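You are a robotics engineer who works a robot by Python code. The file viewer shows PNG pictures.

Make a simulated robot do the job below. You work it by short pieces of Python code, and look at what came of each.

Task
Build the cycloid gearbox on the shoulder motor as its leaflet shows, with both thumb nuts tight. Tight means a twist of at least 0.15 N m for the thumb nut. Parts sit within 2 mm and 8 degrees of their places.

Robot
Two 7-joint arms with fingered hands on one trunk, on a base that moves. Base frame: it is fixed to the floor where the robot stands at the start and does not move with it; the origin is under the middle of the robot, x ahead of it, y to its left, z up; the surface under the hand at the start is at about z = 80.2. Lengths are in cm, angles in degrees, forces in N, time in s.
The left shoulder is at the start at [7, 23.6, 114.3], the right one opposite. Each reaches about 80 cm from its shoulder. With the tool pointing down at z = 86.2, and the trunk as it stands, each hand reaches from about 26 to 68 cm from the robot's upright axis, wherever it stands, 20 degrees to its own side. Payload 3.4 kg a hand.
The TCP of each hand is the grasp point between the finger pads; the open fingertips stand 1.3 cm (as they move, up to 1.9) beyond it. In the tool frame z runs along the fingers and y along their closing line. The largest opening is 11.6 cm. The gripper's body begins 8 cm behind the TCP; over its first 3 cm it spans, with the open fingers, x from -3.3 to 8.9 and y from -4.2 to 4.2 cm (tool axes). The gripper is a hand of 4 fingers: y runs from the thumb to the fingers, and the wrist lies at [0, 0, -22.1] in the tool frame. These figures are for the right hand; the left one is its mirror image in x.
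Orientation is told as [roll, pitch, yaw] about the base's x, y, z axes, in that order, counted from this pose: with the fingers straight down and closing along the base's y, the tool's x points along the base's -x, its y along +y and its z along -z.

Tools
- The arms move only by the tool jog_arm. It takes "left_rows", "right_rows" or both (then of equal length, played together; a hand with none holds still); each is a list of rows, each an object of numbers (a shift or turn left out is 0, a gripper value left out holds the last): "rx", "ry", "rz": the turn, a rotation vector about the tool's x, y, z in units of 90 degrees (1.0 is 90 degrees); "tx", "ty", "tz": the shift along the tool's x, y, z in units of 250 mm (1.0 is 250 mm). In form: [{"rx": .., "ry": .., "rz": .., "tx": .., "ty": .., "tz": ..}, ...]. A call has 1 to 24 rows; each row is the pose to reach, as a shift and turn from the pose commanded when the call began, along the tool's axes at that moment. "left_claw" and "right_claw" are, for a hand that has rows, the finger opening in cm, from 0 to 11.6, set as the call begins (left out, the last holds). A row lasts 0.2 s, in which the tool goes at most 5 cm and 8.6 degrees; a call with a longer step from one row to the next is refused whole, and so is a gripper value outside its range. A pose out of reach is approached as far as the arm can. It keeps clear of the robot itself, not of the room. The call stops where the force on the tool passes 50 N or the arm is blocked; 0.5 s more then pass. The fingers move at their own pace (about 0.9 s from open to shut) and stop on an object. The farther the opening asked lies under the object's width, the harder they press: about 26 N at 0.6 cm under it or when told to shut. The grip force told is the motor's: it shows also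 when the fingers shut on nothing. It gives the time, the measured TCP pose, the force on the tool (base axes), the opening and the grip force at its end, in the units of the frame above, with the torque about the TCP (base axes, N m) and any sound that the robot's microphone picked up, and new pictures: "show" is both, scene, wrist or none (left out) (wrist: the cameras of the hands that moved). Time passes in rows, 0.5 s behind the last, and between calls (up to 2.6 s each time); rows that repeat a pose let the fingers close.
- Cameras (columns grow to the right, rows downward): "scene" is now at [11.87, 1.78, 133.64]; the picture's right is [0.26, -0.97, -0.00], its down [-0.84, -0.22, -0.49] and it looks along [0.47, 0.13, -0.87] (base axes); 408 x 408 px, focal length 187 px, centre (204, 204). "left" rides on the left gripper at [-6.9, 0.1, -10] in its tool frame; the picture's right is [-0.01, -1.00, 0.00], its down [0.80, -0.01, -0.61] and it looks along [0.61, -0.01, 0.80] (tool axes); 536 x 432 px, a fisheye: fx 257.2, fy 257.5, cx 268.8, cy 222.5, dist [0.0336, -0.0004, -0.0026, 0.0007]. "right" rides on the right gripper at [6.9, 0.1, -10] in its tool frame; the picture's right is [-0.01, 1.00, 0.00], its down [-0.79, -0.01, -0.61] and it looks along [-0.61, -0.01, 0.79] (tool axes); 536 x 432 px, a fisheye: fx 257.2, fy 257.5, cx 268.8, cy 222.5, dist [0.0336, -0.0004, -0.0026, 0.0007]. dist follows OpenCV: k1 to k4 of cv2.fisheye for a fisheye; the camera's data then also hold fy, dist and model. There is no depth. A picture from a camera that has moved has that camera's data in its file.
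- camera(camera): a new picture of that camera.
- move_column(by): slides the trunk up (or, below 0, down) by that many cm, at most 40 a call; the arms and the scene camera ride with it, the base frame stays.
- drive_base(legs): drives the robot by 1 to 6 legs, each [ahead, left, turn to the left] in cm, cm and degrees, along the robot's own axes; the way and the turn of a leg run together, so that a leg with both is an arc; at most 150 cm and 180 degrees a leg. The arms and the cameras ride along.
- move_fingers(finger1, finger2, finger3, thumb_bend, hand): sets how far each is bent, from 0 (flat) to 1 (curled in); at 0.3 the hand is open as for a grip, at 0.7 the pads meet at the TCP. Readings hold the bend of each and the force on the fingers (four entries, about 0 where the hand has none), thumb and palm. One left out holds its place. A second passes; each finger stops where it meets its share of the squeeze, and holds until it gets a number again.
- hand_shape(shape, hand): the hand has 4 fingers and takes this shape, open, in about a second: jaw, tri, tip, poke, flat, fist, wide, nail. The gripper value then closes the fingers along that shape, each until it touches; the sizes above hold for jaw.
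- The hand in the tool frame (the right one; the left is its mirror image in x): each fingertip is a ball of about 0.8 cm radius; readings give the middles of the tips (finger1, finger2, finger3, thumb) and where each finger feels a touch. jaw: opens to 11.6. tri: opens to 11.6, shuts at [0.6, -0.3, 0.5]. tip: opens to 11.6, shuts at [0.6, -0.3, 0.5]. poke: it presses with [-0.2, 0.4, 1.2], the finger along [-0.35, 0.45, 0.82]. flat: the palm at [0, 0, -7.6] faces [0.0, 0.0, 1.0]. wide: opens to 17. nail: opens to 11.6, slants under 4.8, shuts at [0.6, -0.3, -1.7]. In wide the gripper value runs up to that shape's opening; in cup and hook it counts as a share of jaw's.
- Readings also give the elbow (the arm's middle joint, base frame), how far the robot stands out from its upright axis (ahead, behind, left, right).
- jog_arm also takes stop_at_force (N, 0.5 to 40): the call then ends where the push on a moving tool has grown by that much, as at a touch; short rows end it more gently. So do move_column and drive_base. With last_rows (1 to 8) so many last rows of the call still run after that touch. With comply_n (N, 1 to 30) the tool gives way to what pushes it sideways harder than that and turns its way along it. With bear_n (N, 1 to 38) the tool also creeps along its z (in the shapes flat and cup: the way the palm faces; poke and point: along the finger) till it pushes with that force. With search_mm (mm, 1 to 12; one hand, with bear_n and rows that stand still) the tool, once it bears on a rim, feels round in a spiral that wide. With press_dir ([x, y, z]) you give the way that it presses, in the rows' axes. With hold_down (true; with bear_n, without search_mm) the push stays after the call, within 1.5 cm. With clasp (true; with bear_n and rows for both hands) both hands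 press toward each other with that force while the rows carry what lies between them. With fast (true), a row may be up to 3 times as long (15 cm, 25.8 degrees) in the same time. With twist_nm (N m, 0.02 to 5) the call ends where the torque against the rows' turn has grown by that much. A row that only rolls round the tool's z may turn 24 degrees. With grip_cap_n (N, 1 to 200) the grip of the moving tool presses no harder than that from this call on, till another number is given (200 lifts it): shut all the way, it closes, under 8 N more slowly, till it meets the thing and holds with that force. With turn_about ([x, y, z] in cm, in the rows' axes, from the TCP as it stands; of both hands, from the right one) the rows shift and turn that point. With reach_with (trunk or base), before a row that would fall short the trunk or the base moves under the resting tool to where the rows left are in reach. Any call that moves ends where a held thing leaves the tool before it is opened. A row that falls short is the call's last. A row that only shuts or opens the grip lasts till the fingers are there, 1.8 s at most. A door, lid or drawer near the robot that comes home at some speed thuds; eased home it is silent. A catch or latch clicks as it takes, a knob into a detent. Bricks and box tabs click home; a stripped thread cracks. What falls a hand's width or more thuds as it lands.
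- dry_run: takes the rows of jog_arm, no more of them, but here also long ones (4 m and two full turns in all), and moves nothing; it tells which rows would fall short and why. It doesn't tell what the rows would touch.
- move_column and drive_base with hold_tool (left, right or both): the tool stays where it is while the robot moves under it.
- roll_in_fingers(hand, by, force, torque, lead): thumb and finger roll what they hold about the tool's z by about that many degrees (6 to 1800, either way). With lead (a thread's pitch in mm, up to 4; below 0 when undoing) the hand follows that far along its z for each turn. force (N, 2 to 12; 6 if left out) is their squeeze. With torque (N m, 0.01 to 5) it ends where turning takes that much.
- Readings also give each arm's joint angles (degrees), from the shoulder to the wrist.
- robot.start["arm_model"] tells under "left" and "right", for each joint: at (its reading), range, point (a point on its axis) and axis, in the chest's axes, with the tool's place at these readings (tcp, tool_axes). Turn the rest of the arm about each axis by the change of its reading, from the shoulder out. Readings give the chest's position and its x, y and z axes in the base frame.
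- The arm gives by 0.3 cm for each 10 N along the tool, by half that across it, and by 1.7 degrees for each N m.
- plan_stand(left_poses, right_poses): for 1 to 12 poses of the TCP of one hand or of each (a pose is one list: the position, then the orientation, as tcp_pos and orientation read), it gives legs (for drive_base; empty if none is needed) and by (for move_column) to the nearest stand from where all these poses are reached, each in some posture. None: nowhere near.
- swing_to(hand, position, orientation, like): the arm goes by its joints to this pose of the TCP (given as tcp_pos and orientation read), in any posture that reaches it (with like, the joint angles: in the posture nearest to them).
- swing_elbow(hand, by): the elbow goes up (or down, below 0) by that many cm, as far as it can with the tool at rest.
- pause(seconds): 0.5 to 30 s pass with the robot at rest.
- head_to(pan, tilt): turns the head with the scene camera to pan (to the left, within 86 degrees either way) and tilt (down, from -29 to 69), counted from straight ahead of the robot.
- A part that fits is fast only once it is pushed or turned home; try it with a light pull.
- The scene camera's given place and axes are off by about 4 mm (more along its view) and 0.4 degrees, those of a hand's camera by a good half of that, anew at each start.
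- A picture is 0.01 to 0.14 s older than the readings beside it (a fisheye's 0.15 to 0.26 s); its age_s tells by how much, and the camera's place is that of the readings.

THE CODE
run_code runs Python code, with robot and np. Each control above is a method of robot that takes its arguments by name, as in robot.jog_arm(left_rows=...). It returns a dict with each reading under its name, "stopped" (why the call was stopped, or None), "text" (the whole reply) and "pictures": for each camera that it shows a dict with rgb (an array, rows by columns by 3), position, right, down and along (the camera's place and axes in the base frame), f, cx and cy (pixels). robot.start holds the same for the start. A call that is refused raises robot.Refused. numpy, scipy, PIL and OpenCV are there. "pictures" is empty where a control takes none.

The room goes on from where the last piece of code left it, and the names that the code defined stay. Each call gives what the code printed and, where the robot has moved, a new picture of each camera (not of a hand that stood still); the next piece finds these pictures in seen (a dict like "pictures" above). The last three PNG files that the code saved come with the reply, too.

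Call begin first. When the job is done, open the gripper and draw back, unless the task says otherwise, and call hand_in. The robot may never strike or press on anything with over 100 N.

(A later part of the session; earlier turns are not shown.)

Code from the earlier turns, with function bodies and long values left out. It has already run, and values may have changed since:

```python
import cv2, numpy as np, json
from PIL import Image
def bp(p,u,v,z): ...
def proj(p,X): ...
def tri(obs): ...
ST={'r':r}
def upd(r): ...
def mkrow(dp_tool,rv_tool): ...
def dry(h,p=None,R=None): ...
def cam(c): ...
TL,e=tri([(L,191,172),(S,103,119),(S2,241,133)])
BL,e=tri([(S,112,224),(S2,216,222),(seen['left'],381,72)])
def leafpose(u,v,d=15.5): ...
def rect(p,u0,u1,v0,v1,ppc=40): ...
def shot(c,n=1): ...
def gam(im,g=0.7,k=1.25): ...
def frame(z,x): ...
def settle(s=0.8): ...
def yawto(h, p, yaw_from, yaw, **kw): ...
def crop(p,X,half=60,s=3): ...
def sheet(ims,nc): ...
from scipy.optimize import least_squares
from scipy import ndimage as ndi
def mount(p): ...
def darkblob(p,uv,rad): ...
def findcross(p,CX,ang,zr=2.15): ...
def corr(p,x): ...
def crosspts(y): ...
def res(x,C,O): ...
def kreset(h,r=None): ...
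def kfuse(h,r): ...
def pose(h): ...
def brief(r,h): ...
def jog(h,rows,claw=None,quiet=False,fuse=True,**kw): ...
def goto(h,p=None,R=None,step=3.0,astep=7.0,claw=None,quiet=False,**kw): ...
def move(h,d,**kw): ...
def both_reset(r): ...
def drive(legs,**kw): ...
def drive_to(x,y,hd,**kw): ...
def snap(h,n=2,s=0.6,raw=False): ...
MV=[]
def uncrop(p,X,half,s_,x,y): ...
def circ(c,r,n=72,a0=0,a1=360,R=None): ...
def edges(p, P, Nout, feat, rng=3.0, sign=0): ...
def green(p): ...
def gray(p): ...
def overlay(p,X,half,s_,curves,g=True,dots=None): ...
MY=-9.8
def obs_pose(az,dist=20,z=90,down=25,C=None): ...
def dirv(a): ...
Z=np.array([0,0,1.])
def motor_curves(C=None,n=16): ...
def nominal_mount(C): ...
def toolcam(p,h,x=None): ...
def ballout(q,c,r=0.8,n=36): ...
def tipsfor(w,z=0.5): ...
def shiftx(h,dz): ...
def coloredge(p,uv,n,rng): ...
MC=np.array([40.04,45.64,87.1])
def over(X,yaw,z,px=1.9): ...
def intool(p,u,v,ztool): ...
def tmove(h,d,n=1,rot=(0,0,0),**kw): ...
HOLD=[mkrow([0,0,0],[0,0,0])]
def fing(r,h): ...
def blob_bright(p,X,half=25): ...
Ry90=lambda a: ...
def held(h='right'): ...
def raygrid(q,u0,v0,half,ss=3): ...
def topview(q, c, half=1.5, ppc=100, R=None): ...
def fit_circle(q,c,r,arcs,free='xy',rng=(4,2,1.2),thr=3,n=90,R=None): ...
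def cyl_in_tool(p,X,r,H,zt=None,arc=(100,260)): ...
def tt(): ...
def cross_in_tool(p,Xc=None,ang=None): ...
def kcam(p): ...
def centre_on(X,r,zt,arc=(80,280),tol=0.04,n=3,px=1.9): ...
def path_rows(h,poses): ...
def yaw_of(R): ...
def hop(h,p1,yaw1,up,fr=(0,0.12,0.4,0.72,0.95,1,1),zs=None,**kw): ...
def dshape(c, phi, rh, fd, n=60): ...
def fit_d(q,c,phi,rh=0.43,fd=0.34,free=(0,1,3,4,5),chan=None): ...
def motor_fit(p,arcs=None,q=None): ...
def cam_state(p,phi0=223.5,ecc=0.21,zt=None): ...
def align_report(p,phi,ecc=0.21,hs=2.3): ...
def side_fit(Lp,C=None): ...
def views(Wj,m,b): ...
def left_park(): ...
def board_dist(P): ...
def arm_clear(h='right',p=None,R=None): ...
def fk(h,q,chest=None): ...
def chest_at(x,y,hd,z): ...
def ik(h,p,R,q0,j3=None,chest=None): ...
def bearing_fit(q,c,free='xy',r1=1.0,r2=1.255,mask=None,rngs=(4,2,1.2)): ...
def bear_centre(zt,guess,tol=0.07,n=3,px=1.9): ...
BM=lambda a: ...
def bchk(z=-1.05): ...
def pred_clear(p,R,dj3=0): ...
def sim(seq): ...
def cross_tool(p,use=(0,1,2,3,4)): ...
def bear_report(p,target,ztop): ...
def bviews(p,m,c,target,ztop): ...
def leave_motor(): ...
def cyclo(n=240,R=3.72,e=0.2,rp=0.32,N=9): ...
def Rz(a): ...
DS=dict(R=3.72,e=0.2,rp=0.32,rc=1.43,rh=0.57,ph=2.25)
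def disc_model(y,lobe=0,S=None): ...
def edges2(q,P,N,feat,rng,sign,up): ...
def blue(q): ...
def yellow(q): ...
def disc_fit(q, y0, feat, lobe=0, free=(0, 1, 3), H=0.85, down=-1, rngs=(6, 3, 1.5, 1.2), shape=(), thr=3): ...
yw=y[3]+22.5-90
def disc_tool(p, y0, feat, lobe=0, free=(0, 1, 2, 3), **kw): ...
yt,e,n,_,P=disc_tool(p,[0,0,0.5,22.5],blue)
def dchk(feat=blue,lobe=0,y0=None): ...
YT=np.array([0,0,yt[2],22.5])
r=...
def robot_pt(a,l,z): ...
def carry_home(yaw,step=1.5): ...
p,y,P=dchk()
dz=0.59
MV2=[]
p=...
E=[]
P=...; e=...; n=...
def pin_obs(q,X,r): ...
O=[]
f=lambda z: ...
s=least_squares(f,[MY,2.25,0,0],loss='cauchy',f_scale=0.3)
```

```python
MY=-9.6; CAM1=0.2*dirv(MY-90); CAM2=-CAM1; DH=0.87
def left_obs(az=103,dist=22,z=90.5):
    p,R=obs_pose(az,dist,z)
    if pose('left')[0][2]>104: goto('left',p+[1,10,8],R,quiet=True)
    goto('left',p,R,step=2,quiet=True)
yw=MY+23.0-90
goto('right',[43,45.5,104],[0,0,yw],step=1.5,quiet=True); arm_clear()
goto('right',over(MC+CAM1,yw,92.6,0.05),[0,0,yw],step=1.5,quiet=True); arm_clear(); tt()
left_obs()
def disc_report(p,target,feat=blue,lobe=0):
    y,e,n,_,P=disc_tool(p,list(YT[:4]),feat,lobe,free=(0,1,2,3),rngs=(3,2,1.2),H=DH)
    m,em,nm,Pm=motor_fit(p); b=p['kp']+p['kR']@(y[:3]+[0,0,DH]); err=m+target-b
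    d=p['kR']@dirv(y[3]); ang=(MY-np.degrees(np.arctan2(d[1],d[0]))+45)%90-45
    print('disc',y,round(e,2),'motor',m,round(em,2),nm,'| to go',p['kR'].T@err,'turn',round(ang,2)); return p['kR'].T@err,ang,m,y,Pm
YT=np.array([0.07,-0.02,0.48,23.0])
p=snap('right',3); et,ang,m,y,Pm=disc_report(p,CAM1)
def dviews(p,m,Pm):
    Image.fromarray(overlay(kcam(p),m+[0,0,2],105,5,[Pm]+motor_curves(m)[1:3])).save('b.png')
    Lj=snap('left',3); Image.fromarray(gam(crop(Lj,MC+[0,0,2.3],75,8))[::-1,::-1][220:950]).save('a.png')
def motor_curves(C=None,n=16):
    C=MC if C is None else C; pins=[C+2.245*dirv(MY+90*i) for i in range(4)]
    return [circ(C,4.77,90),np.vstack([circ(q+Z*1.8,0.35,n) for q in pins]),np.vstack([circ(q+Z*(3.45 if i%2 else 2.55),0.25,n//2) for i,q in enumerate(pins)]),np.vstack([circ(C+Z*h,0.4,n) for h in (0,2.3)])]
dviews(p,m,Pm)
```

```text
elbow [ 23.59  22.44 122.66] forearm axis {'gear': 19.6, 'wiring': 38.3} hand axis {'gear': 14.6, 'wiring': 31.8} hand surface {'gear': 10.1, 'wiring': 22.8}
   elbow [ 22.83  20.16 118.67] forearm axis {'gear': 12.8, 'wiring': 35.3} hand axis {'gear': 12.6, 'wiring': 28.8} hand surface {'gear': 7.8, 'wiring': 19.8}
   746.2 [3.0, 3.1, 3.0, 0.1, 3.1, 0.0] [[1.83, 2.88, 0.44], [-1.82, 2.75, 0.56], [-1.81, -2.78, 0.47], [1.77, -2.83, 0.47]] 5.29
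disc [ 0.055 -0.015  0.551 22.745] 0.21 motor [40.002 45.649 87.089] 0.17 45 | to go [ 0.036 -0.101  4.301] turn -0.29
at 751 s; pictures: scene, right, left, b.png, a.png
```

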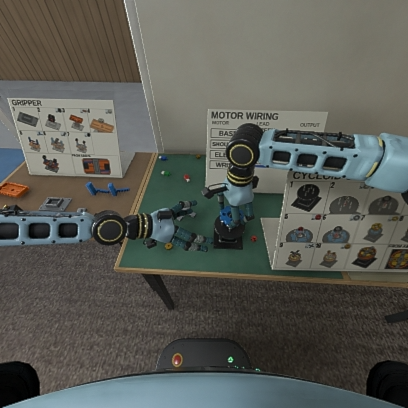

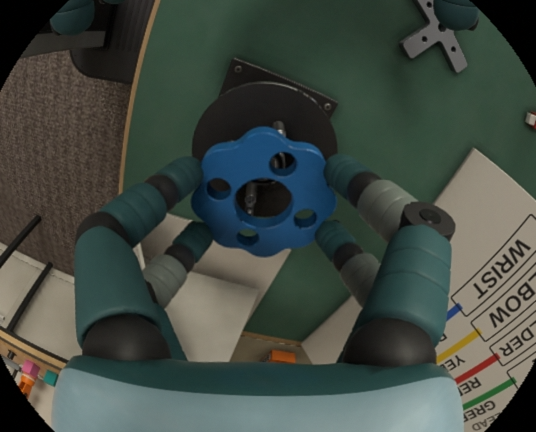

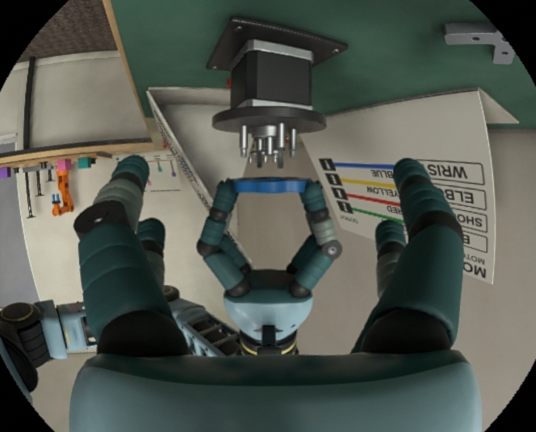

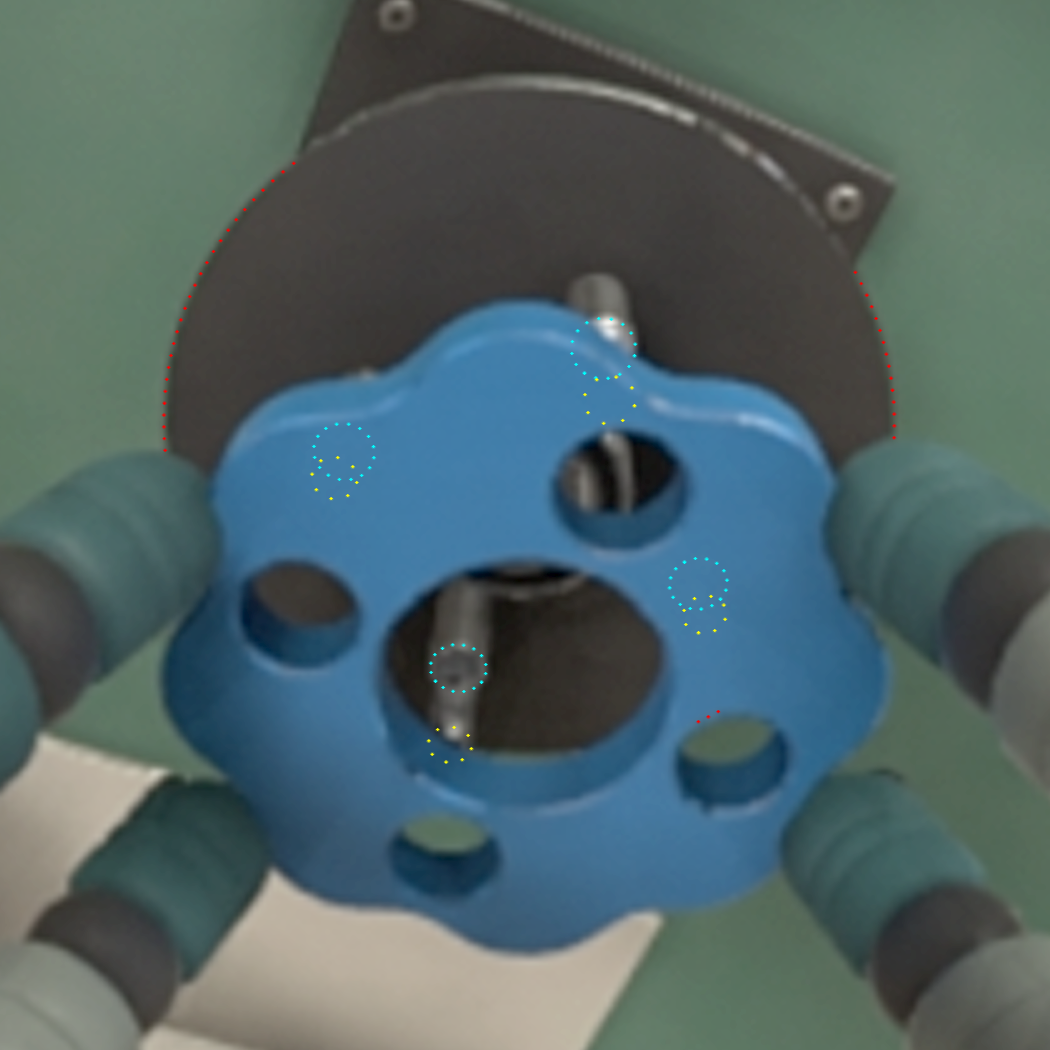

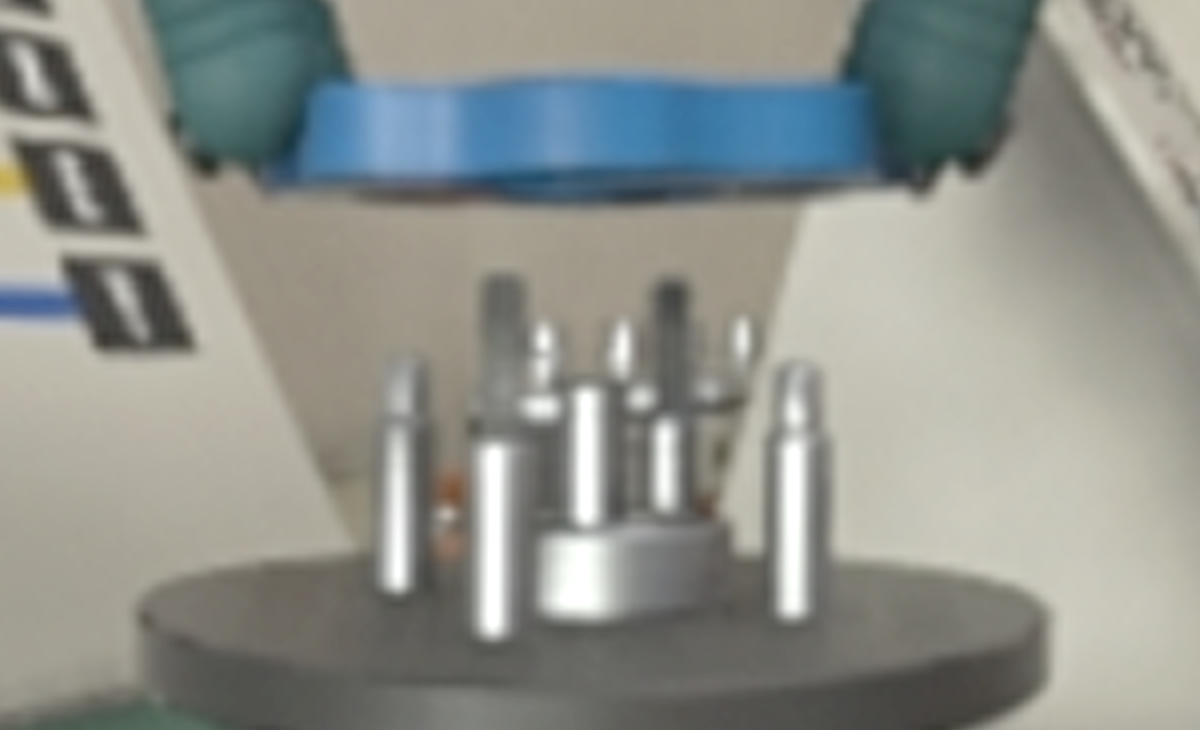

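```python
def screw_px(q,X):
    u,v=proj(q,X); k=257/np.linalg.norm(X-q['position']); g=gray(q)
    if not(12<u<524 and 8<v<420): return None
    for it in range(5):
        U,V=np.meshgrid(np.arange(-0.55*k,0.55*k,0.25),np.arange(-0.55*k,0.55*k,0.25)); rr=np.hypot(U,V); G=ndi.map_coordinates(g,[V+v,U+u],order=1)
        bg=np.median(G[(rr>0.4*k)&(rr<0.52*k)]); sd=np.std(G[(rr>0.4*k)&(rr<0.52*k)]); w=np.clip(G-bg-4,0,8)*(rr<0.45*k)
        if w.sum()<1: return None
        u+=(w*U).sum()/w.sum(); v+=(w*V).sum()/w.sum()
    area=(w>4).sum()/16/(np.pi*(0.27*k)**2)
    return np.array([u,v]) if sd<4.5 and 0.45<area<1.5 else None
def screw_vis(q,X,m):
    d=q['position']-X; 
    for h in (m[2],m[2]-0.8):
        Y=X+d*(h-X[2])/d[2]
        if np.hypot(*(Y-m)[:2])<4.77+0.35: return False
    return True
X,e=tri([(MV2[3],*uncrop(MV[3],np.array([39.6,46.5,87]),100,2.5,129,51)),(MV2[0],*uncrop(MV[0],np.array([39.6,46.5,87]),100,2.5,254,57))]); print(X-MC,e)
def screws(m,yaw,rs,zs): return np.array([m+rs*dirv(yaw+45+90*i)+[0,0,zs] for i in range(4)])
rs,zs=np.hypot(*(X-MC)[:2]),(X-MC)[2]; O=[]
for q in MV2:
    for i,X in enumerate(screws(MC,MY,rs,zs)):
        if screw_vis(q,X,MC):
            o=screw_px(q,X)
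            if o is not None: O.append((q,i,o))
s=least_squares(lambda z:np.concatenate([proj(q,screws(MC,*z)[i])-o for q,i,o in O]),[MY,rs,zs],loss='soft_l1',f_scale=0.3); print(s.x,s.fun.round(1),len(O)); SY,RS,ZS=s.x
def motor_fit(p,q=None,excl=None):
    q=kcam(p) if q is None else q; y=MC.copy(); g=green(p); SO=[]
    for it,rng in enumerate((5,2.5,1.5)):
        P=circ(y,4.77,180); e,n,st=edges(q,P,P-y,g,rng,1)
        at=lambda f,d: ndi.map_coordinates(f,[e[:,1]+d*n[:,1],e[:,0]+d*n[:,0]],order=1); a_=p['rgb'].astype(float); sat=a_.max(-1)-a_.min(-1)
        a=np.arange(180)*2.0; cd=q['position']-y; ca=np.degrees(np.arctan2(cd[1],cd[0])); hd=np.hypot(cd[0],cd[1])
        ok=(st>2.5)&(hd*np.cos(np.radians(a-ca))<4.77+0.4)&(at(g,-2.5)<4)&(at(sat,-2.5)<16)&(at(a_[...,1]-a_[...,2],2.5)>5)
        if it>0: SO=[(i,screw_px(q,X)) for i,X in enumerate(screws(y,SY,RS,ZS)) if screw_vis(q,X,y)]; SO=[(i,o) for i,o in SO if o is not None]
        s=least_squares(lambda y:np.concatenate([((proj(q,circ(y,4.77,180))-e)*n).sum(1)[ok]]+[2*(proj(q,screws(y,SY,RS,ZS)[i])-o) for i,o in SO]),y,loss='soft_l1',f_scale=0.3); y=s.x
    return y,np.median(np.abs(s.fun)),(int(ok.sum()),len(SO)),np.vstack([P[ok]]+[screws(y,SY,RS,ZS)[i] for i,o in SO])
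et,ang,m,y,Pm=disc_report(p,CAM1*0.2)
```

```text
[-3.23   4.626 -5.971] [array([0.1, 0.1]), array([ 0. , -0.2])]
[-9.502  5.675 -6.29 ] [ 0.2 -0.1  0.1  0.1  0.3 -0.8  0.1 -0.2 -0.8  0.2] 5
disc [ 0.055 -0.015  0.551 22.745] 0.21 motor [40.001 45.681 87.001] 0.19 (42, 1) | to go [ 0.215 -0.032  4.39 ] turn -0.29
at 751 s; pictures: none, as the robot has not moved
```

```python
def dstep(et,ang,h,gain=0.8,n=None):
    dzz=et[2]-h; n=n or max(1,int(np.ceil(abs(dzz)/0.25)))
    r=tmove('right',[et[0]*gain,et[1]*gain,dzz],n=n,rot=(0,0,-ang*0.7),quiet=True,fuse=False)
    r=ST['r']; print('   ff',r['right_finger forces'],r['right_wrist_force']); return r
for h,k in [(3.8,0.2),(3.0,0.2),(2.2,0.3),(1.25,0.6)]:
    dstep(et,ang,h); p=snap('right',3); et,ang,m,y,Pm=disc_report(p,CAM1*k); print(ST['r']['right_mean force'])
    if abs(y[2]-0.53)>0.15 or np.abs(ST['r']['right_mean force']).max()>1.5: break
dviews(p,m,Pm)
```

```text
ff [3.0, 3.1, 3.1, 0.0, 3.2, 0.0] [-0.8, 0.5, -0.4]
disc [ 0.062 -0.012  0.543 22.85 ] 0.2 motor [40.025 45.709 87.106] 0.11 (38, 0) | to go [0.058 0.02  3.703] turn 0.02
[0.15, 0.39, -0.27]
   ff [2.8, 3.2, 3.0, 0.0, 3.2, 0.0] [-0.3, 0.6, -1.1]
disc [ 0.065 -0.012  0.537 22.818] 0.19 motor [40.    45.734 87.142] 0.13 (32, 1) | to go [ 0.038 -0.015  2.97 ] turn -0.03
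[-0.08, -0.15, -0.12]
   ff [2.9, 3.1, 3.0, 0.1, 3.3, 0.0] [-0.2, 0.2, -0.6]
disc [ 0.072 -0.008  0.527 22.765] 0.2 motor [40.048 45.716 87.24 ] 0.11 (29, 1) | to go [-0.045  0.027  2.112] turn -0.06
[-0.24, 0.06, -0.11]
   ff [2.9, 3.1, 2.9, 0.1, 3.2, 0.1] [-0.3, 0.0, -0.2]
disc [ 0.073 -0.011  0.524 22.836] 0.2 motor [40.051 45.624 87.156] 0.2 (33, 2) | to go [-0.156 -0.032  1.337] turn 0.05
[-0.17, 0.03, 0.18]
at 758 s; pictures: scene, right, b.png, a.png
```

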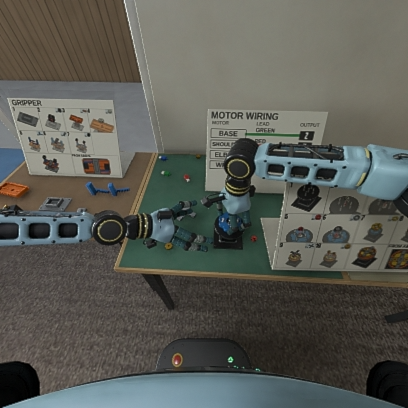

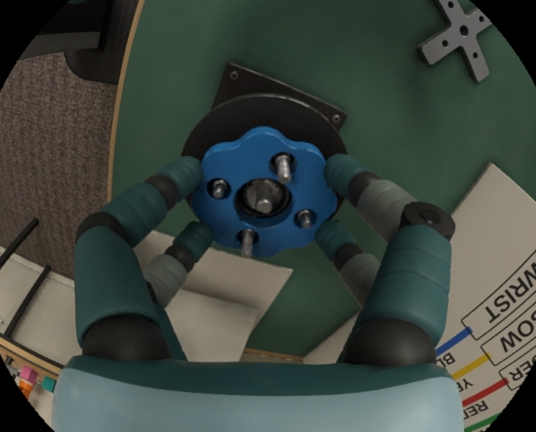

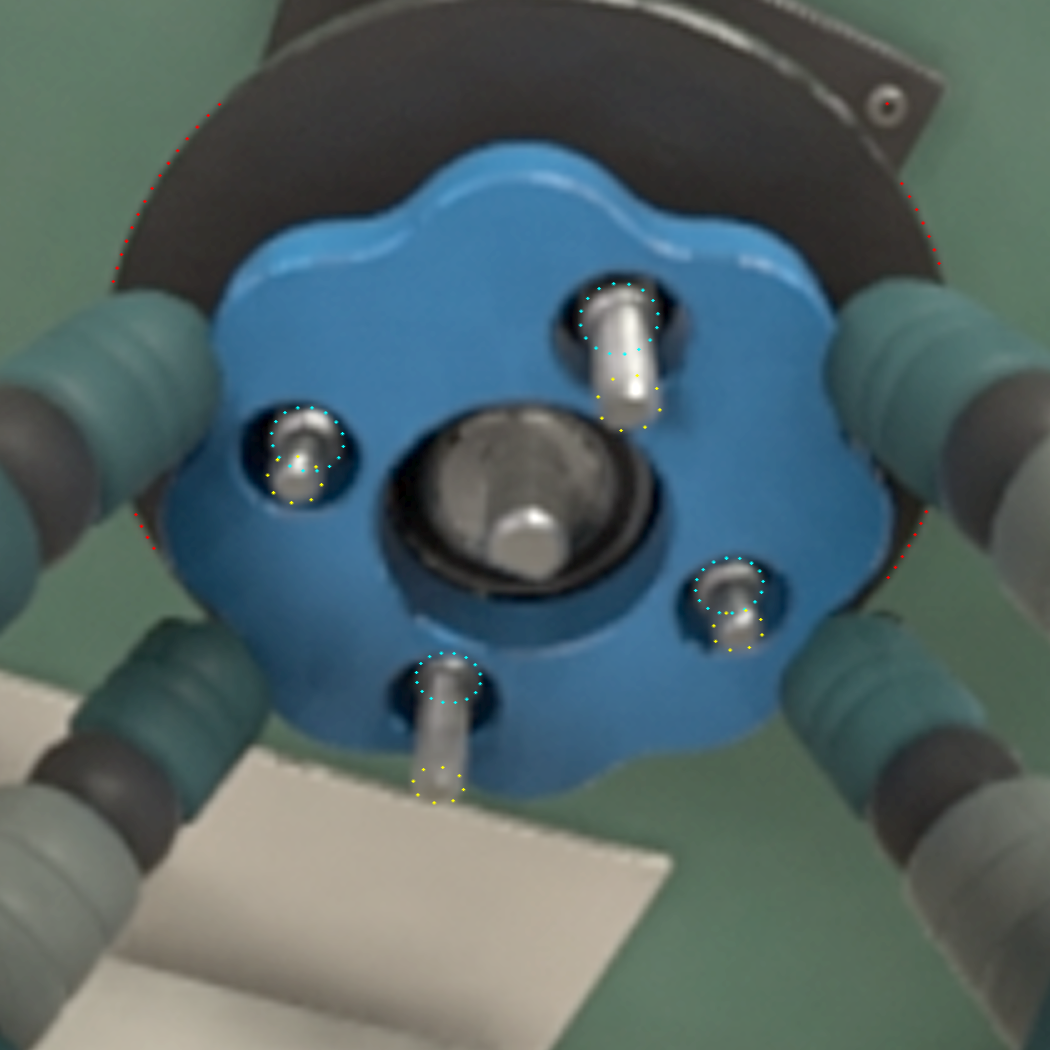

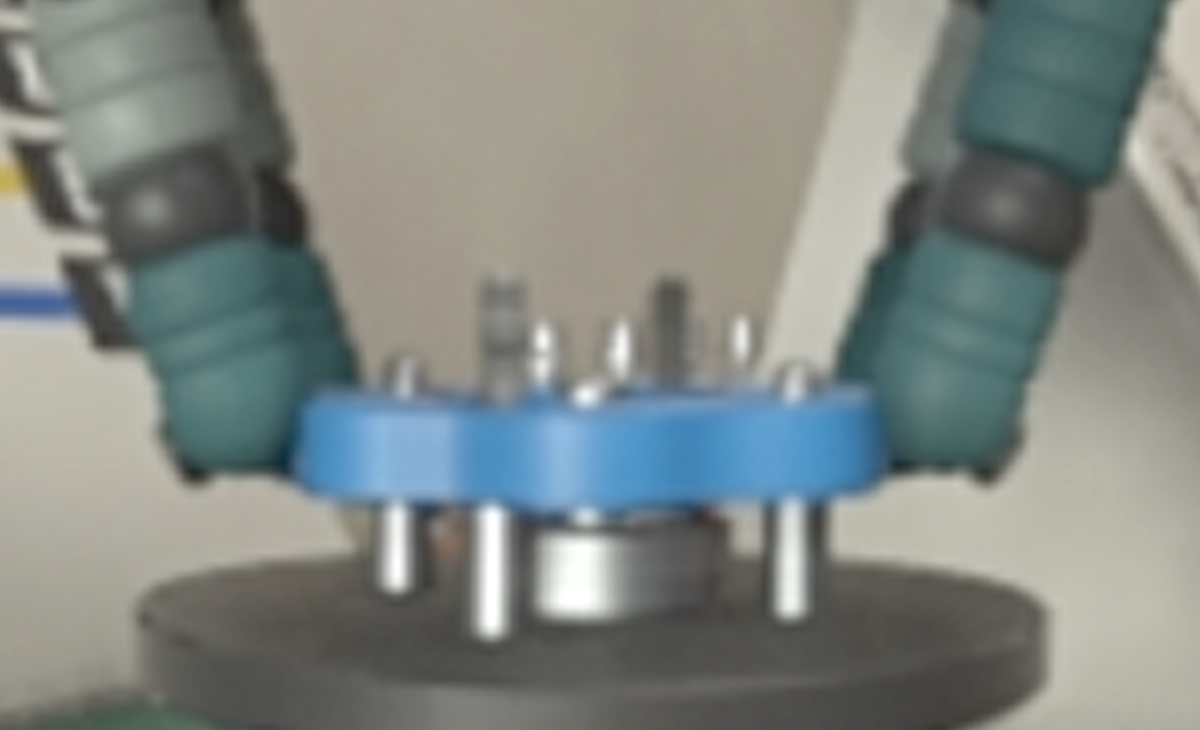

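```python
et,ang,m,y,Pm=disc_report(p,CAM1)
for h in (1.1,1.05):
    dstep(et,ang,min(h,et[2])); p=snap('right',3); et,ang,m,y,Pm=disc_report(p,CAM1); print(ST['r']['right_mean force'])
    if np.hypot(*et[:2])<0.04: break
dstep(et,ang,0.65,gain=0.6); p=snap('right',3); et,ang,m,y,Pm=disc_report(p,CAM1); print(ST['r']['right_mean force'])
dviews(p,m,Pm)
```

```text
disc [ 0.073 -0.011  0.524 22.836] 0.2 motor [40.051 45.624 87.156] 0.2 (33, 2) | to go [-0.229 -0.063  1.337] turn 0.05
   ff [2.8, 3.1, 3.0, 0.0, 3.2, 0.0] [-0.1, 0.2, -0.8]
disc [ 0.078 -0.009  0.517 22.886] 0.2 motor [40.065 45.706 87.174] 0.11 (40, 1) | to go [0.026 0.018 1.089] turn 0.07
[0.02, 0.09, -0.6]
   ff [3.0, 3.2, 2.9, 0.0, 3.2, 0.0] [0.5, 0.1, 0.1]
disc [ 0.083 -0.008  0.512 22.727] 0.21 motor [40.056 45.736 87.187] 0.15 (42, 1) | to go [0.036 0.004 0.642] turn -0.14
[-0.09, 0.4, 0.08]
at 762 s; pictures: scene, right, b.png, a.png
```

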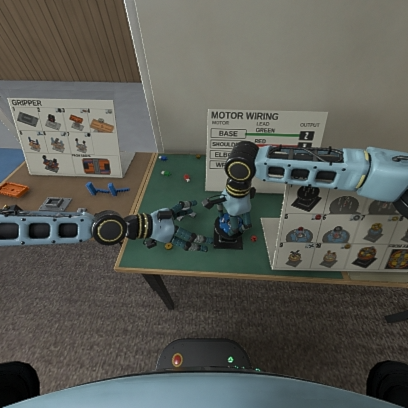

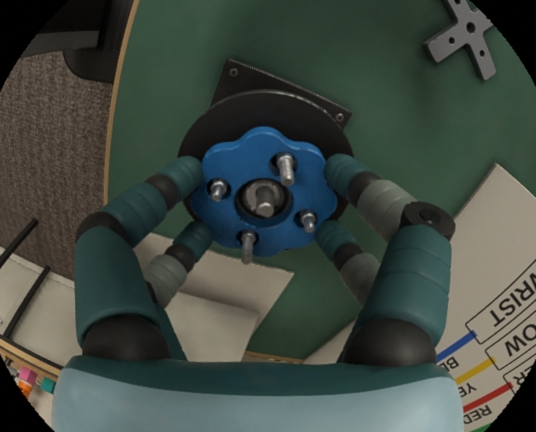

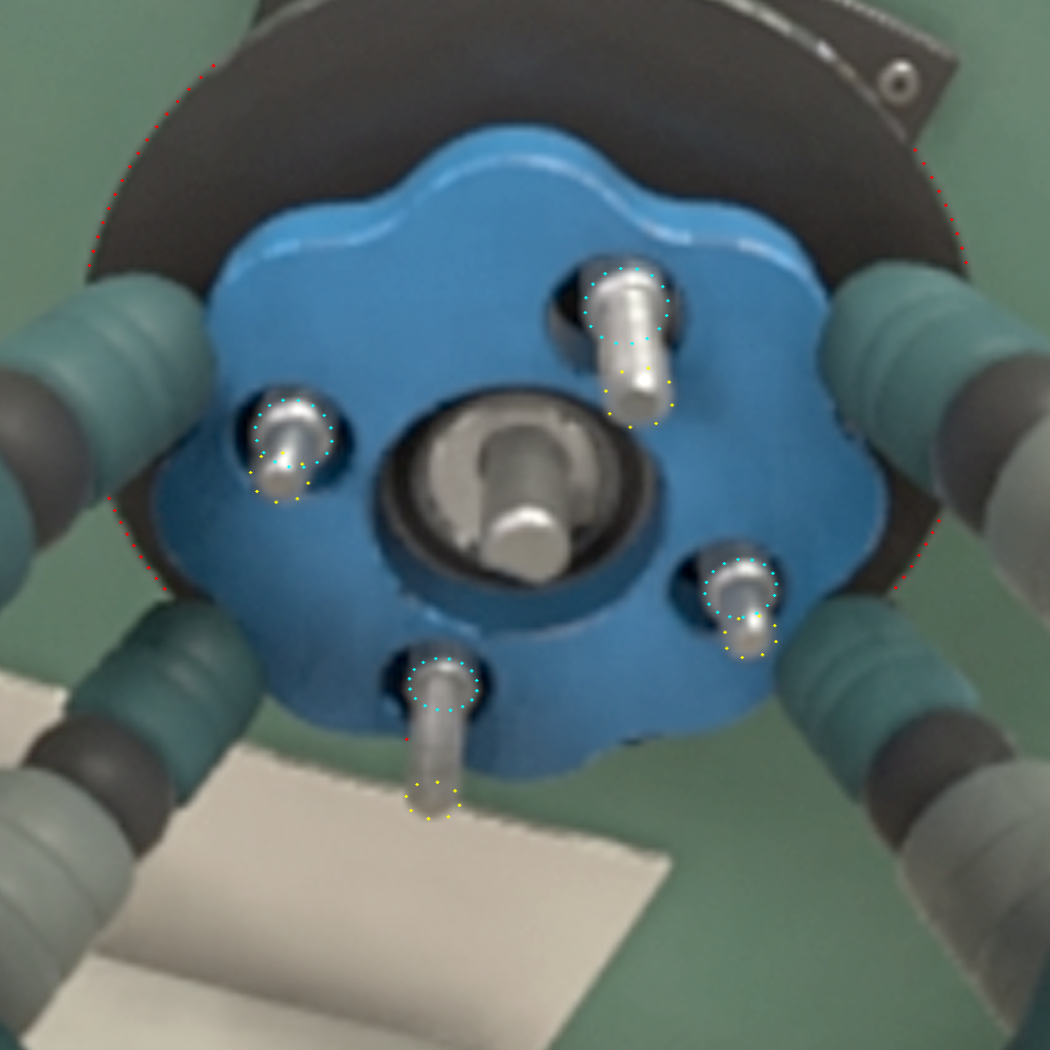

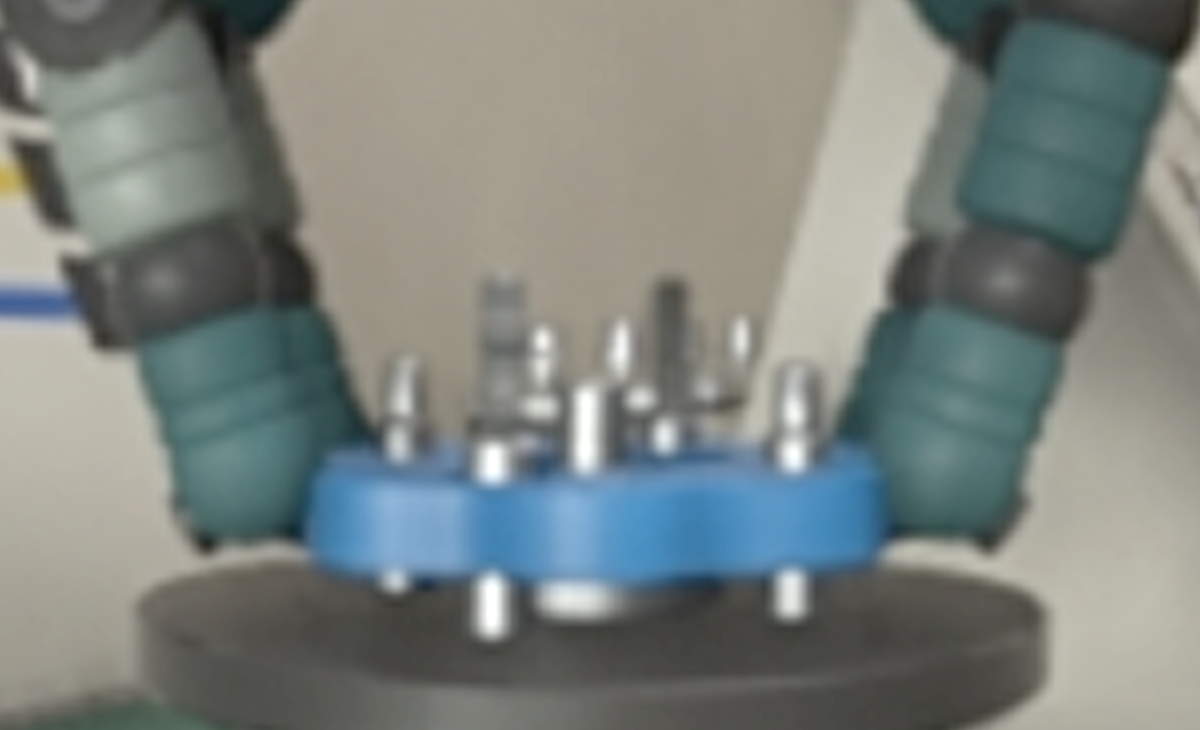

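```python
r=tmove('right',[0,0,0.8],n=8,stop_at_force=2.5,fuse=False); tt()
r=jog('right',HOLD*4,claw=7.2,fuse=False,quiet=True); tt()
tmove('right',[0,0,-1.5],n=3,quiet=True)
p=snap('right',3); m,e,n,Pm=motor_fit(p); y,e,n,_,P=disc_fit(kcam(p),np.r_[m+CAM1+[0,0,DH],MY],blue,free=(0,1,2,3),H=DH,rngs=(3,2,1.2)); print(y[:3]-m,y[3],e,CAM1)
dviews(p,m,Pm)
```

```text
t=764.1 stop=stopped in row 8 (right hand): the force on the tool changed by as much as was asked; the commanded pose now lies on the row's line, as far along as the tool got pos=[39.96, 45.43, 88.53] ori=[0.0, 0.0, -76.5] F=[0.7, 0.3, 0.6] T=[0.01, -0.02, 0.0] w=5.29 gf=4.2
    right_touch : [[1.83, 2.93, 0.53], [-1.77, 2.76, 0.5], [-1.78, -2.87, 0.5], [1.8, -2.86, 0.46]]
    stopped in row 8 (right hand) : the force on the tool changed by as much as was asked; the commanded pose now lies on the row's line, as far along as the tool got
   764.1 [3.3, 3.8, 3.6, 0.0, 3.3, 0.1] [[1.83, 2.93, 0.53], [-1.77, 2.76, 0.5], [-1.78, -2.87, 0.5], [1.8, -2.86, 0.46]] 5.29
   765.8 [0.0, 0.0, 0.0, 0.0, 0.0, 0.0] None 7.13
[-0.106 -0.175  0.98 ] -9.50024766572172 0.19866819855045068 [-0.033 -0.197  0.   ]
at 768 s; pictures: scene, right, b.png, a.png
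```

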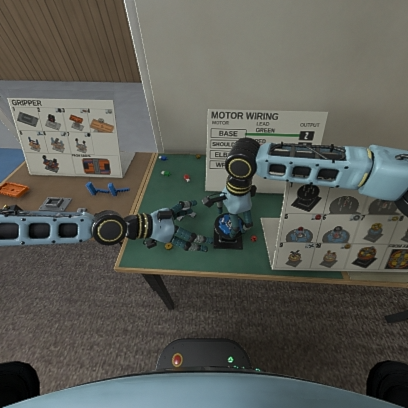

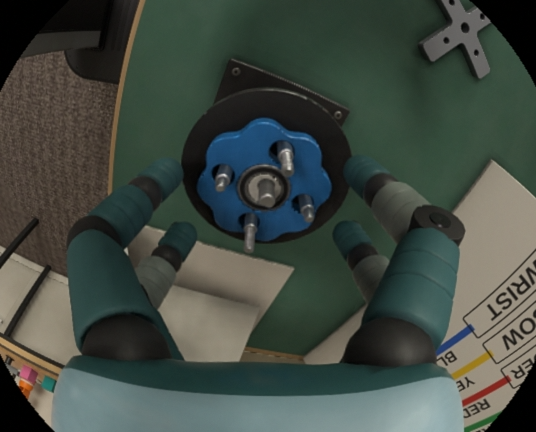

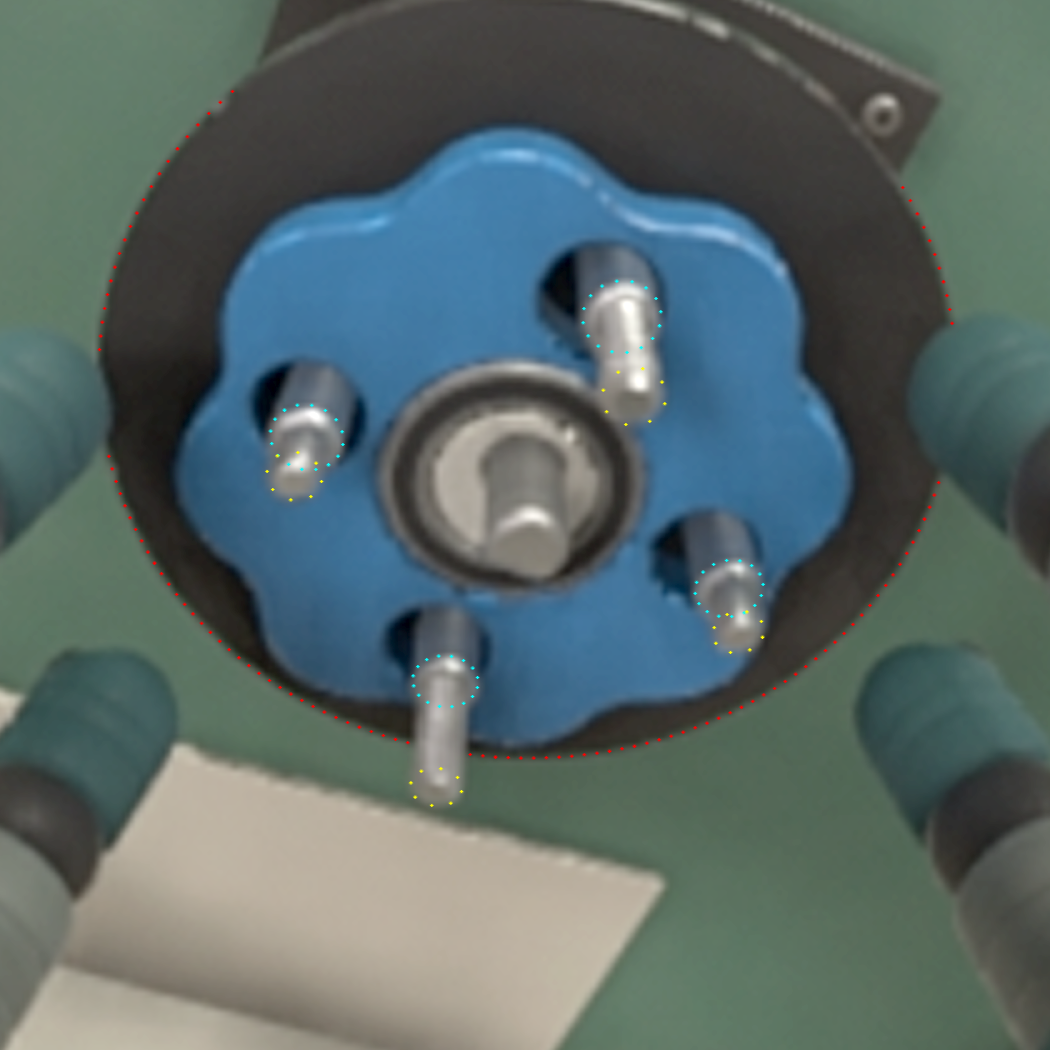

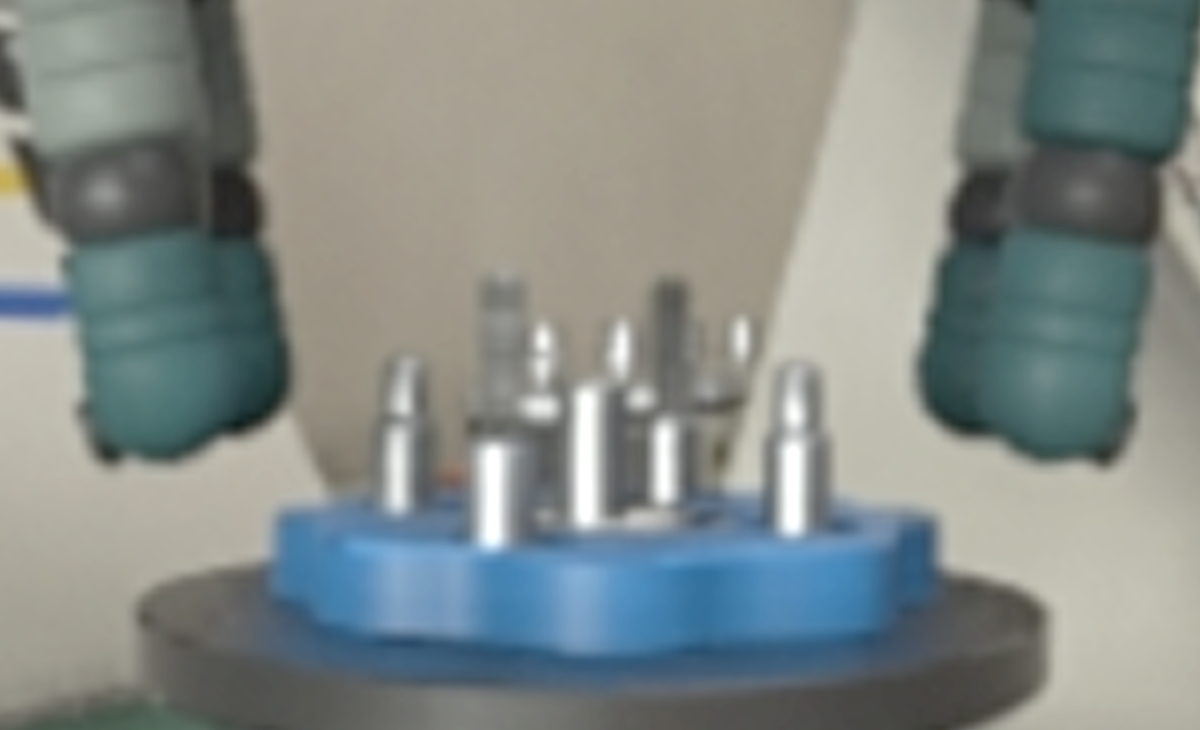

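```python
tmove('right',[0,0,-4],n=4,quiet=True)
left_park()
goto('right',[41,45,96],[0,0,-98],quiet=True)
K1=kcam(snap('right',3))
goto('right',[44,44,97],[0,0,-170],quiet=True); arm_clear()
K2=kcam(snap('right',3))
goto('right',[38,44,97],[0,0,-90],quiet=True); goto('right',[40,44,97],[0,0,-10],quiet=True); arm_clear()
K3=kcam(snap('right',3))
RC=np.array([37.9,37.1,81.07])
edge=TL+np.linspace(0,1.03,30)[:,None]*(BL-TL)
Image.fromarray(sheet([overlay(k,RC,150,2.5,[edge,circ(RC,0.85,12)]) for k in (K1,K2,K3)],2)).save('a.png')
```

```text
elbow [ 23.46  21.27 120.92] forearm axis {'gear': 14.4, 'wiring': 33.8} hand axis {'gear': 11.8, 'wiring': 27.3} hand surface {'gear': 4.7, 'wiring': 20.1}
   elbow [ 21.83  18.97 118.97] forearm axis {'gear': 15.0, 'wiring': 37.5} hand axis {'gear': 11.4, 'wiring': 30.9} hand surface {'gear': 4.1, 'wiring': 24.3}
at 785 s; pictures: scene, right, left, a.png
```

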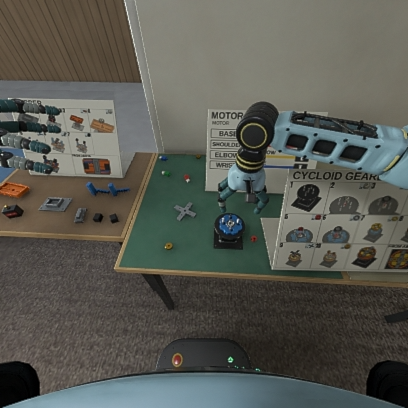

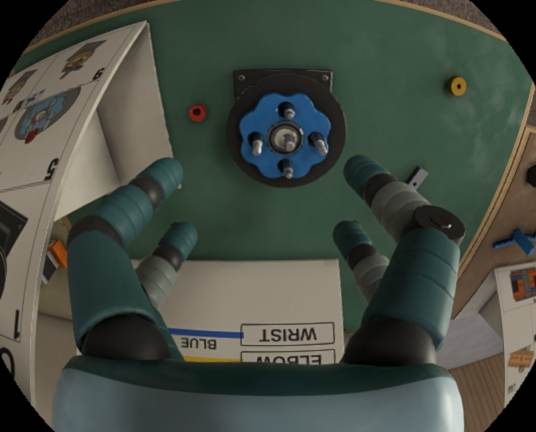

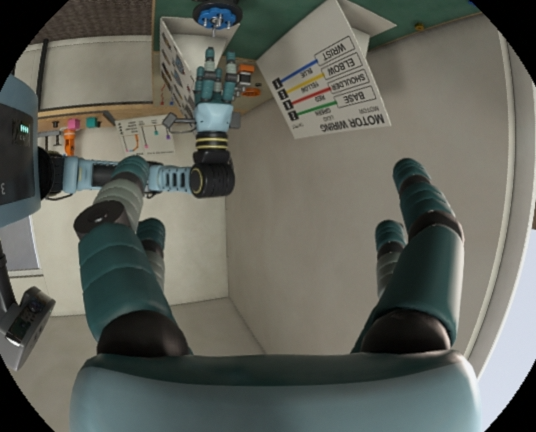

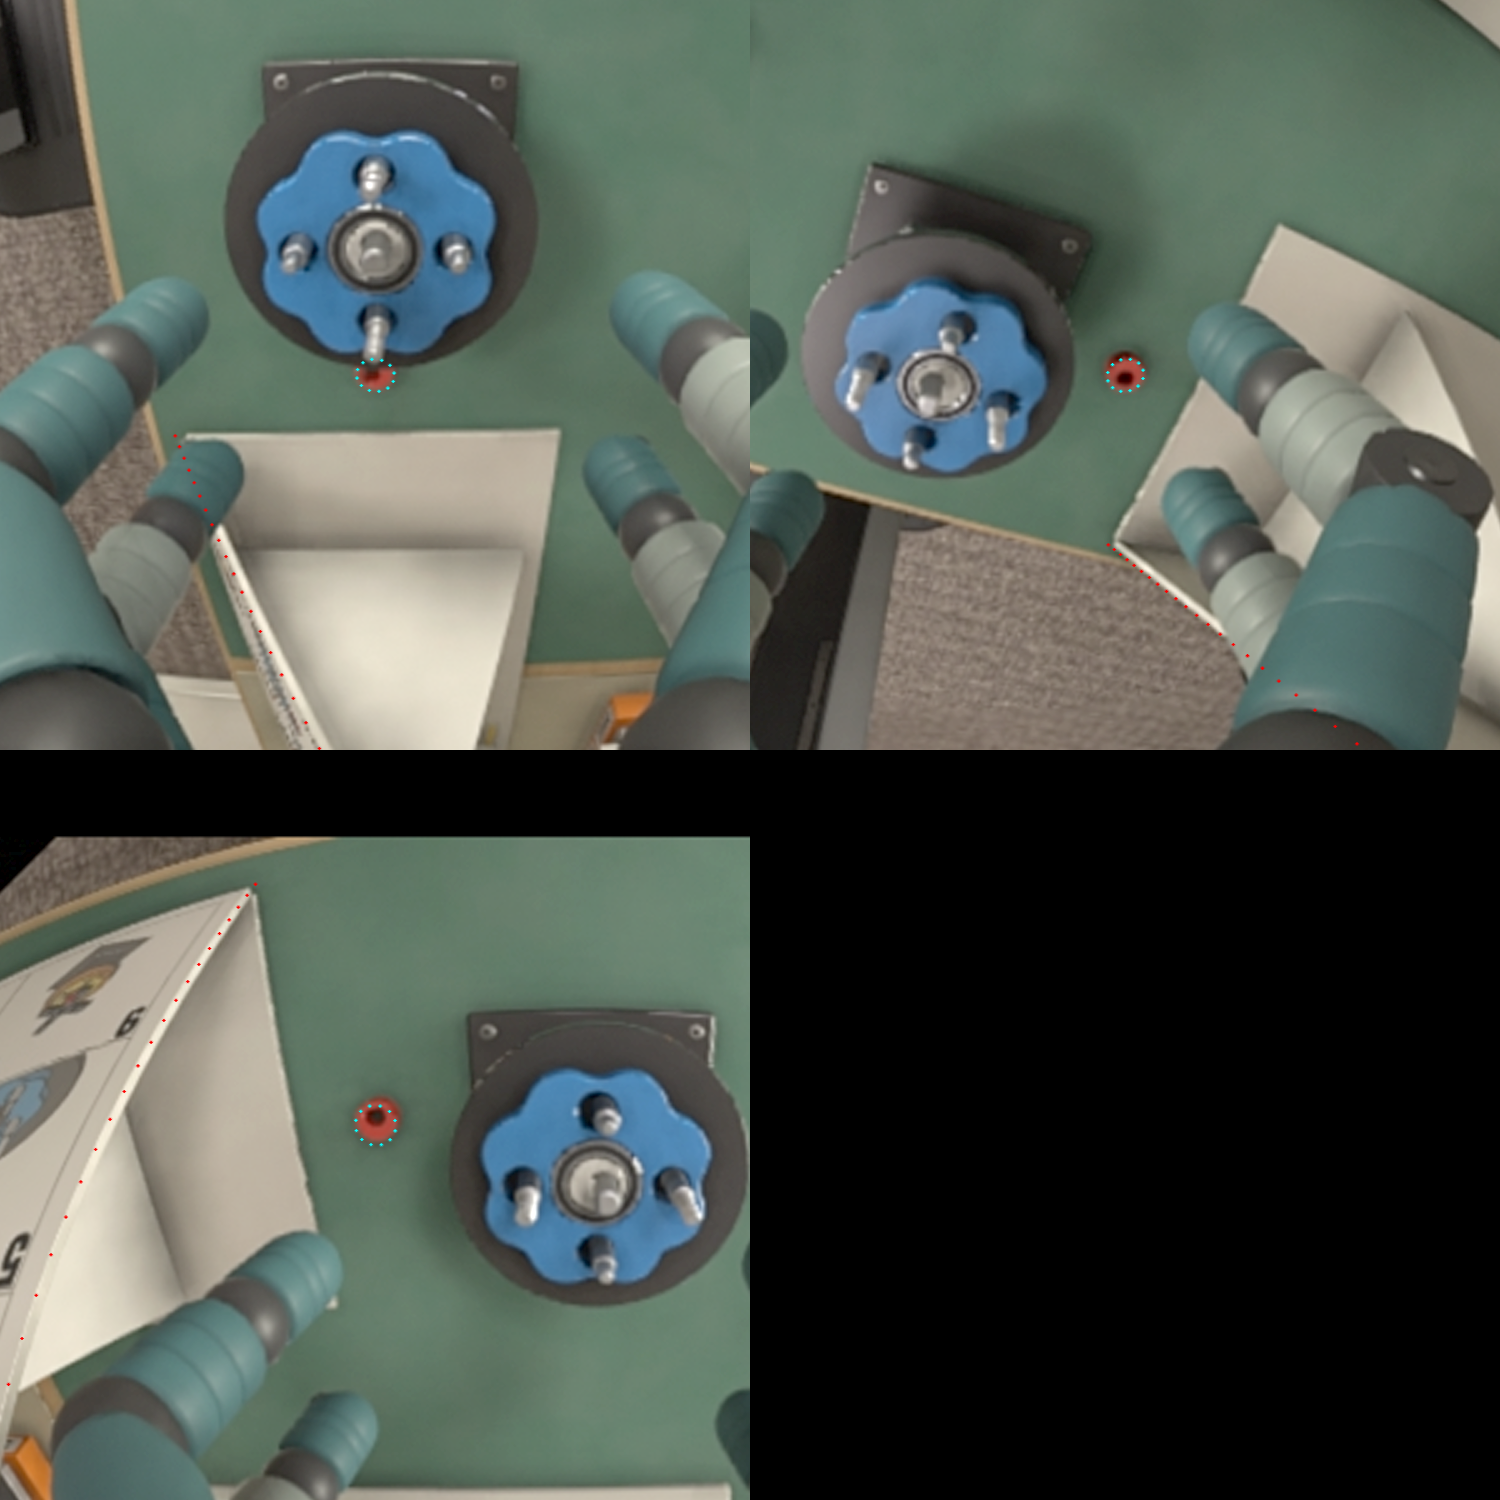

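```python
import inspect
ps=robot.camera(camera='scene')['pictures']['scene']
pr=robot.camera(camera='right')['pictures']['right']
from PIL import Image
Image.fromarray(ps['rgb']).resize((1020,1020),Image.LANCZOS).save('a.png')
Image.fromarray(pr['rgb']).resize((1072,864),Image.LANCZOS).save('b.png')
Image.fromarray(K1['rgb']).resize((1072,864),Image.LANCZOS).save('c.png')
```

```text
at 785 s; pictures: a.png, b.png, c.png
```

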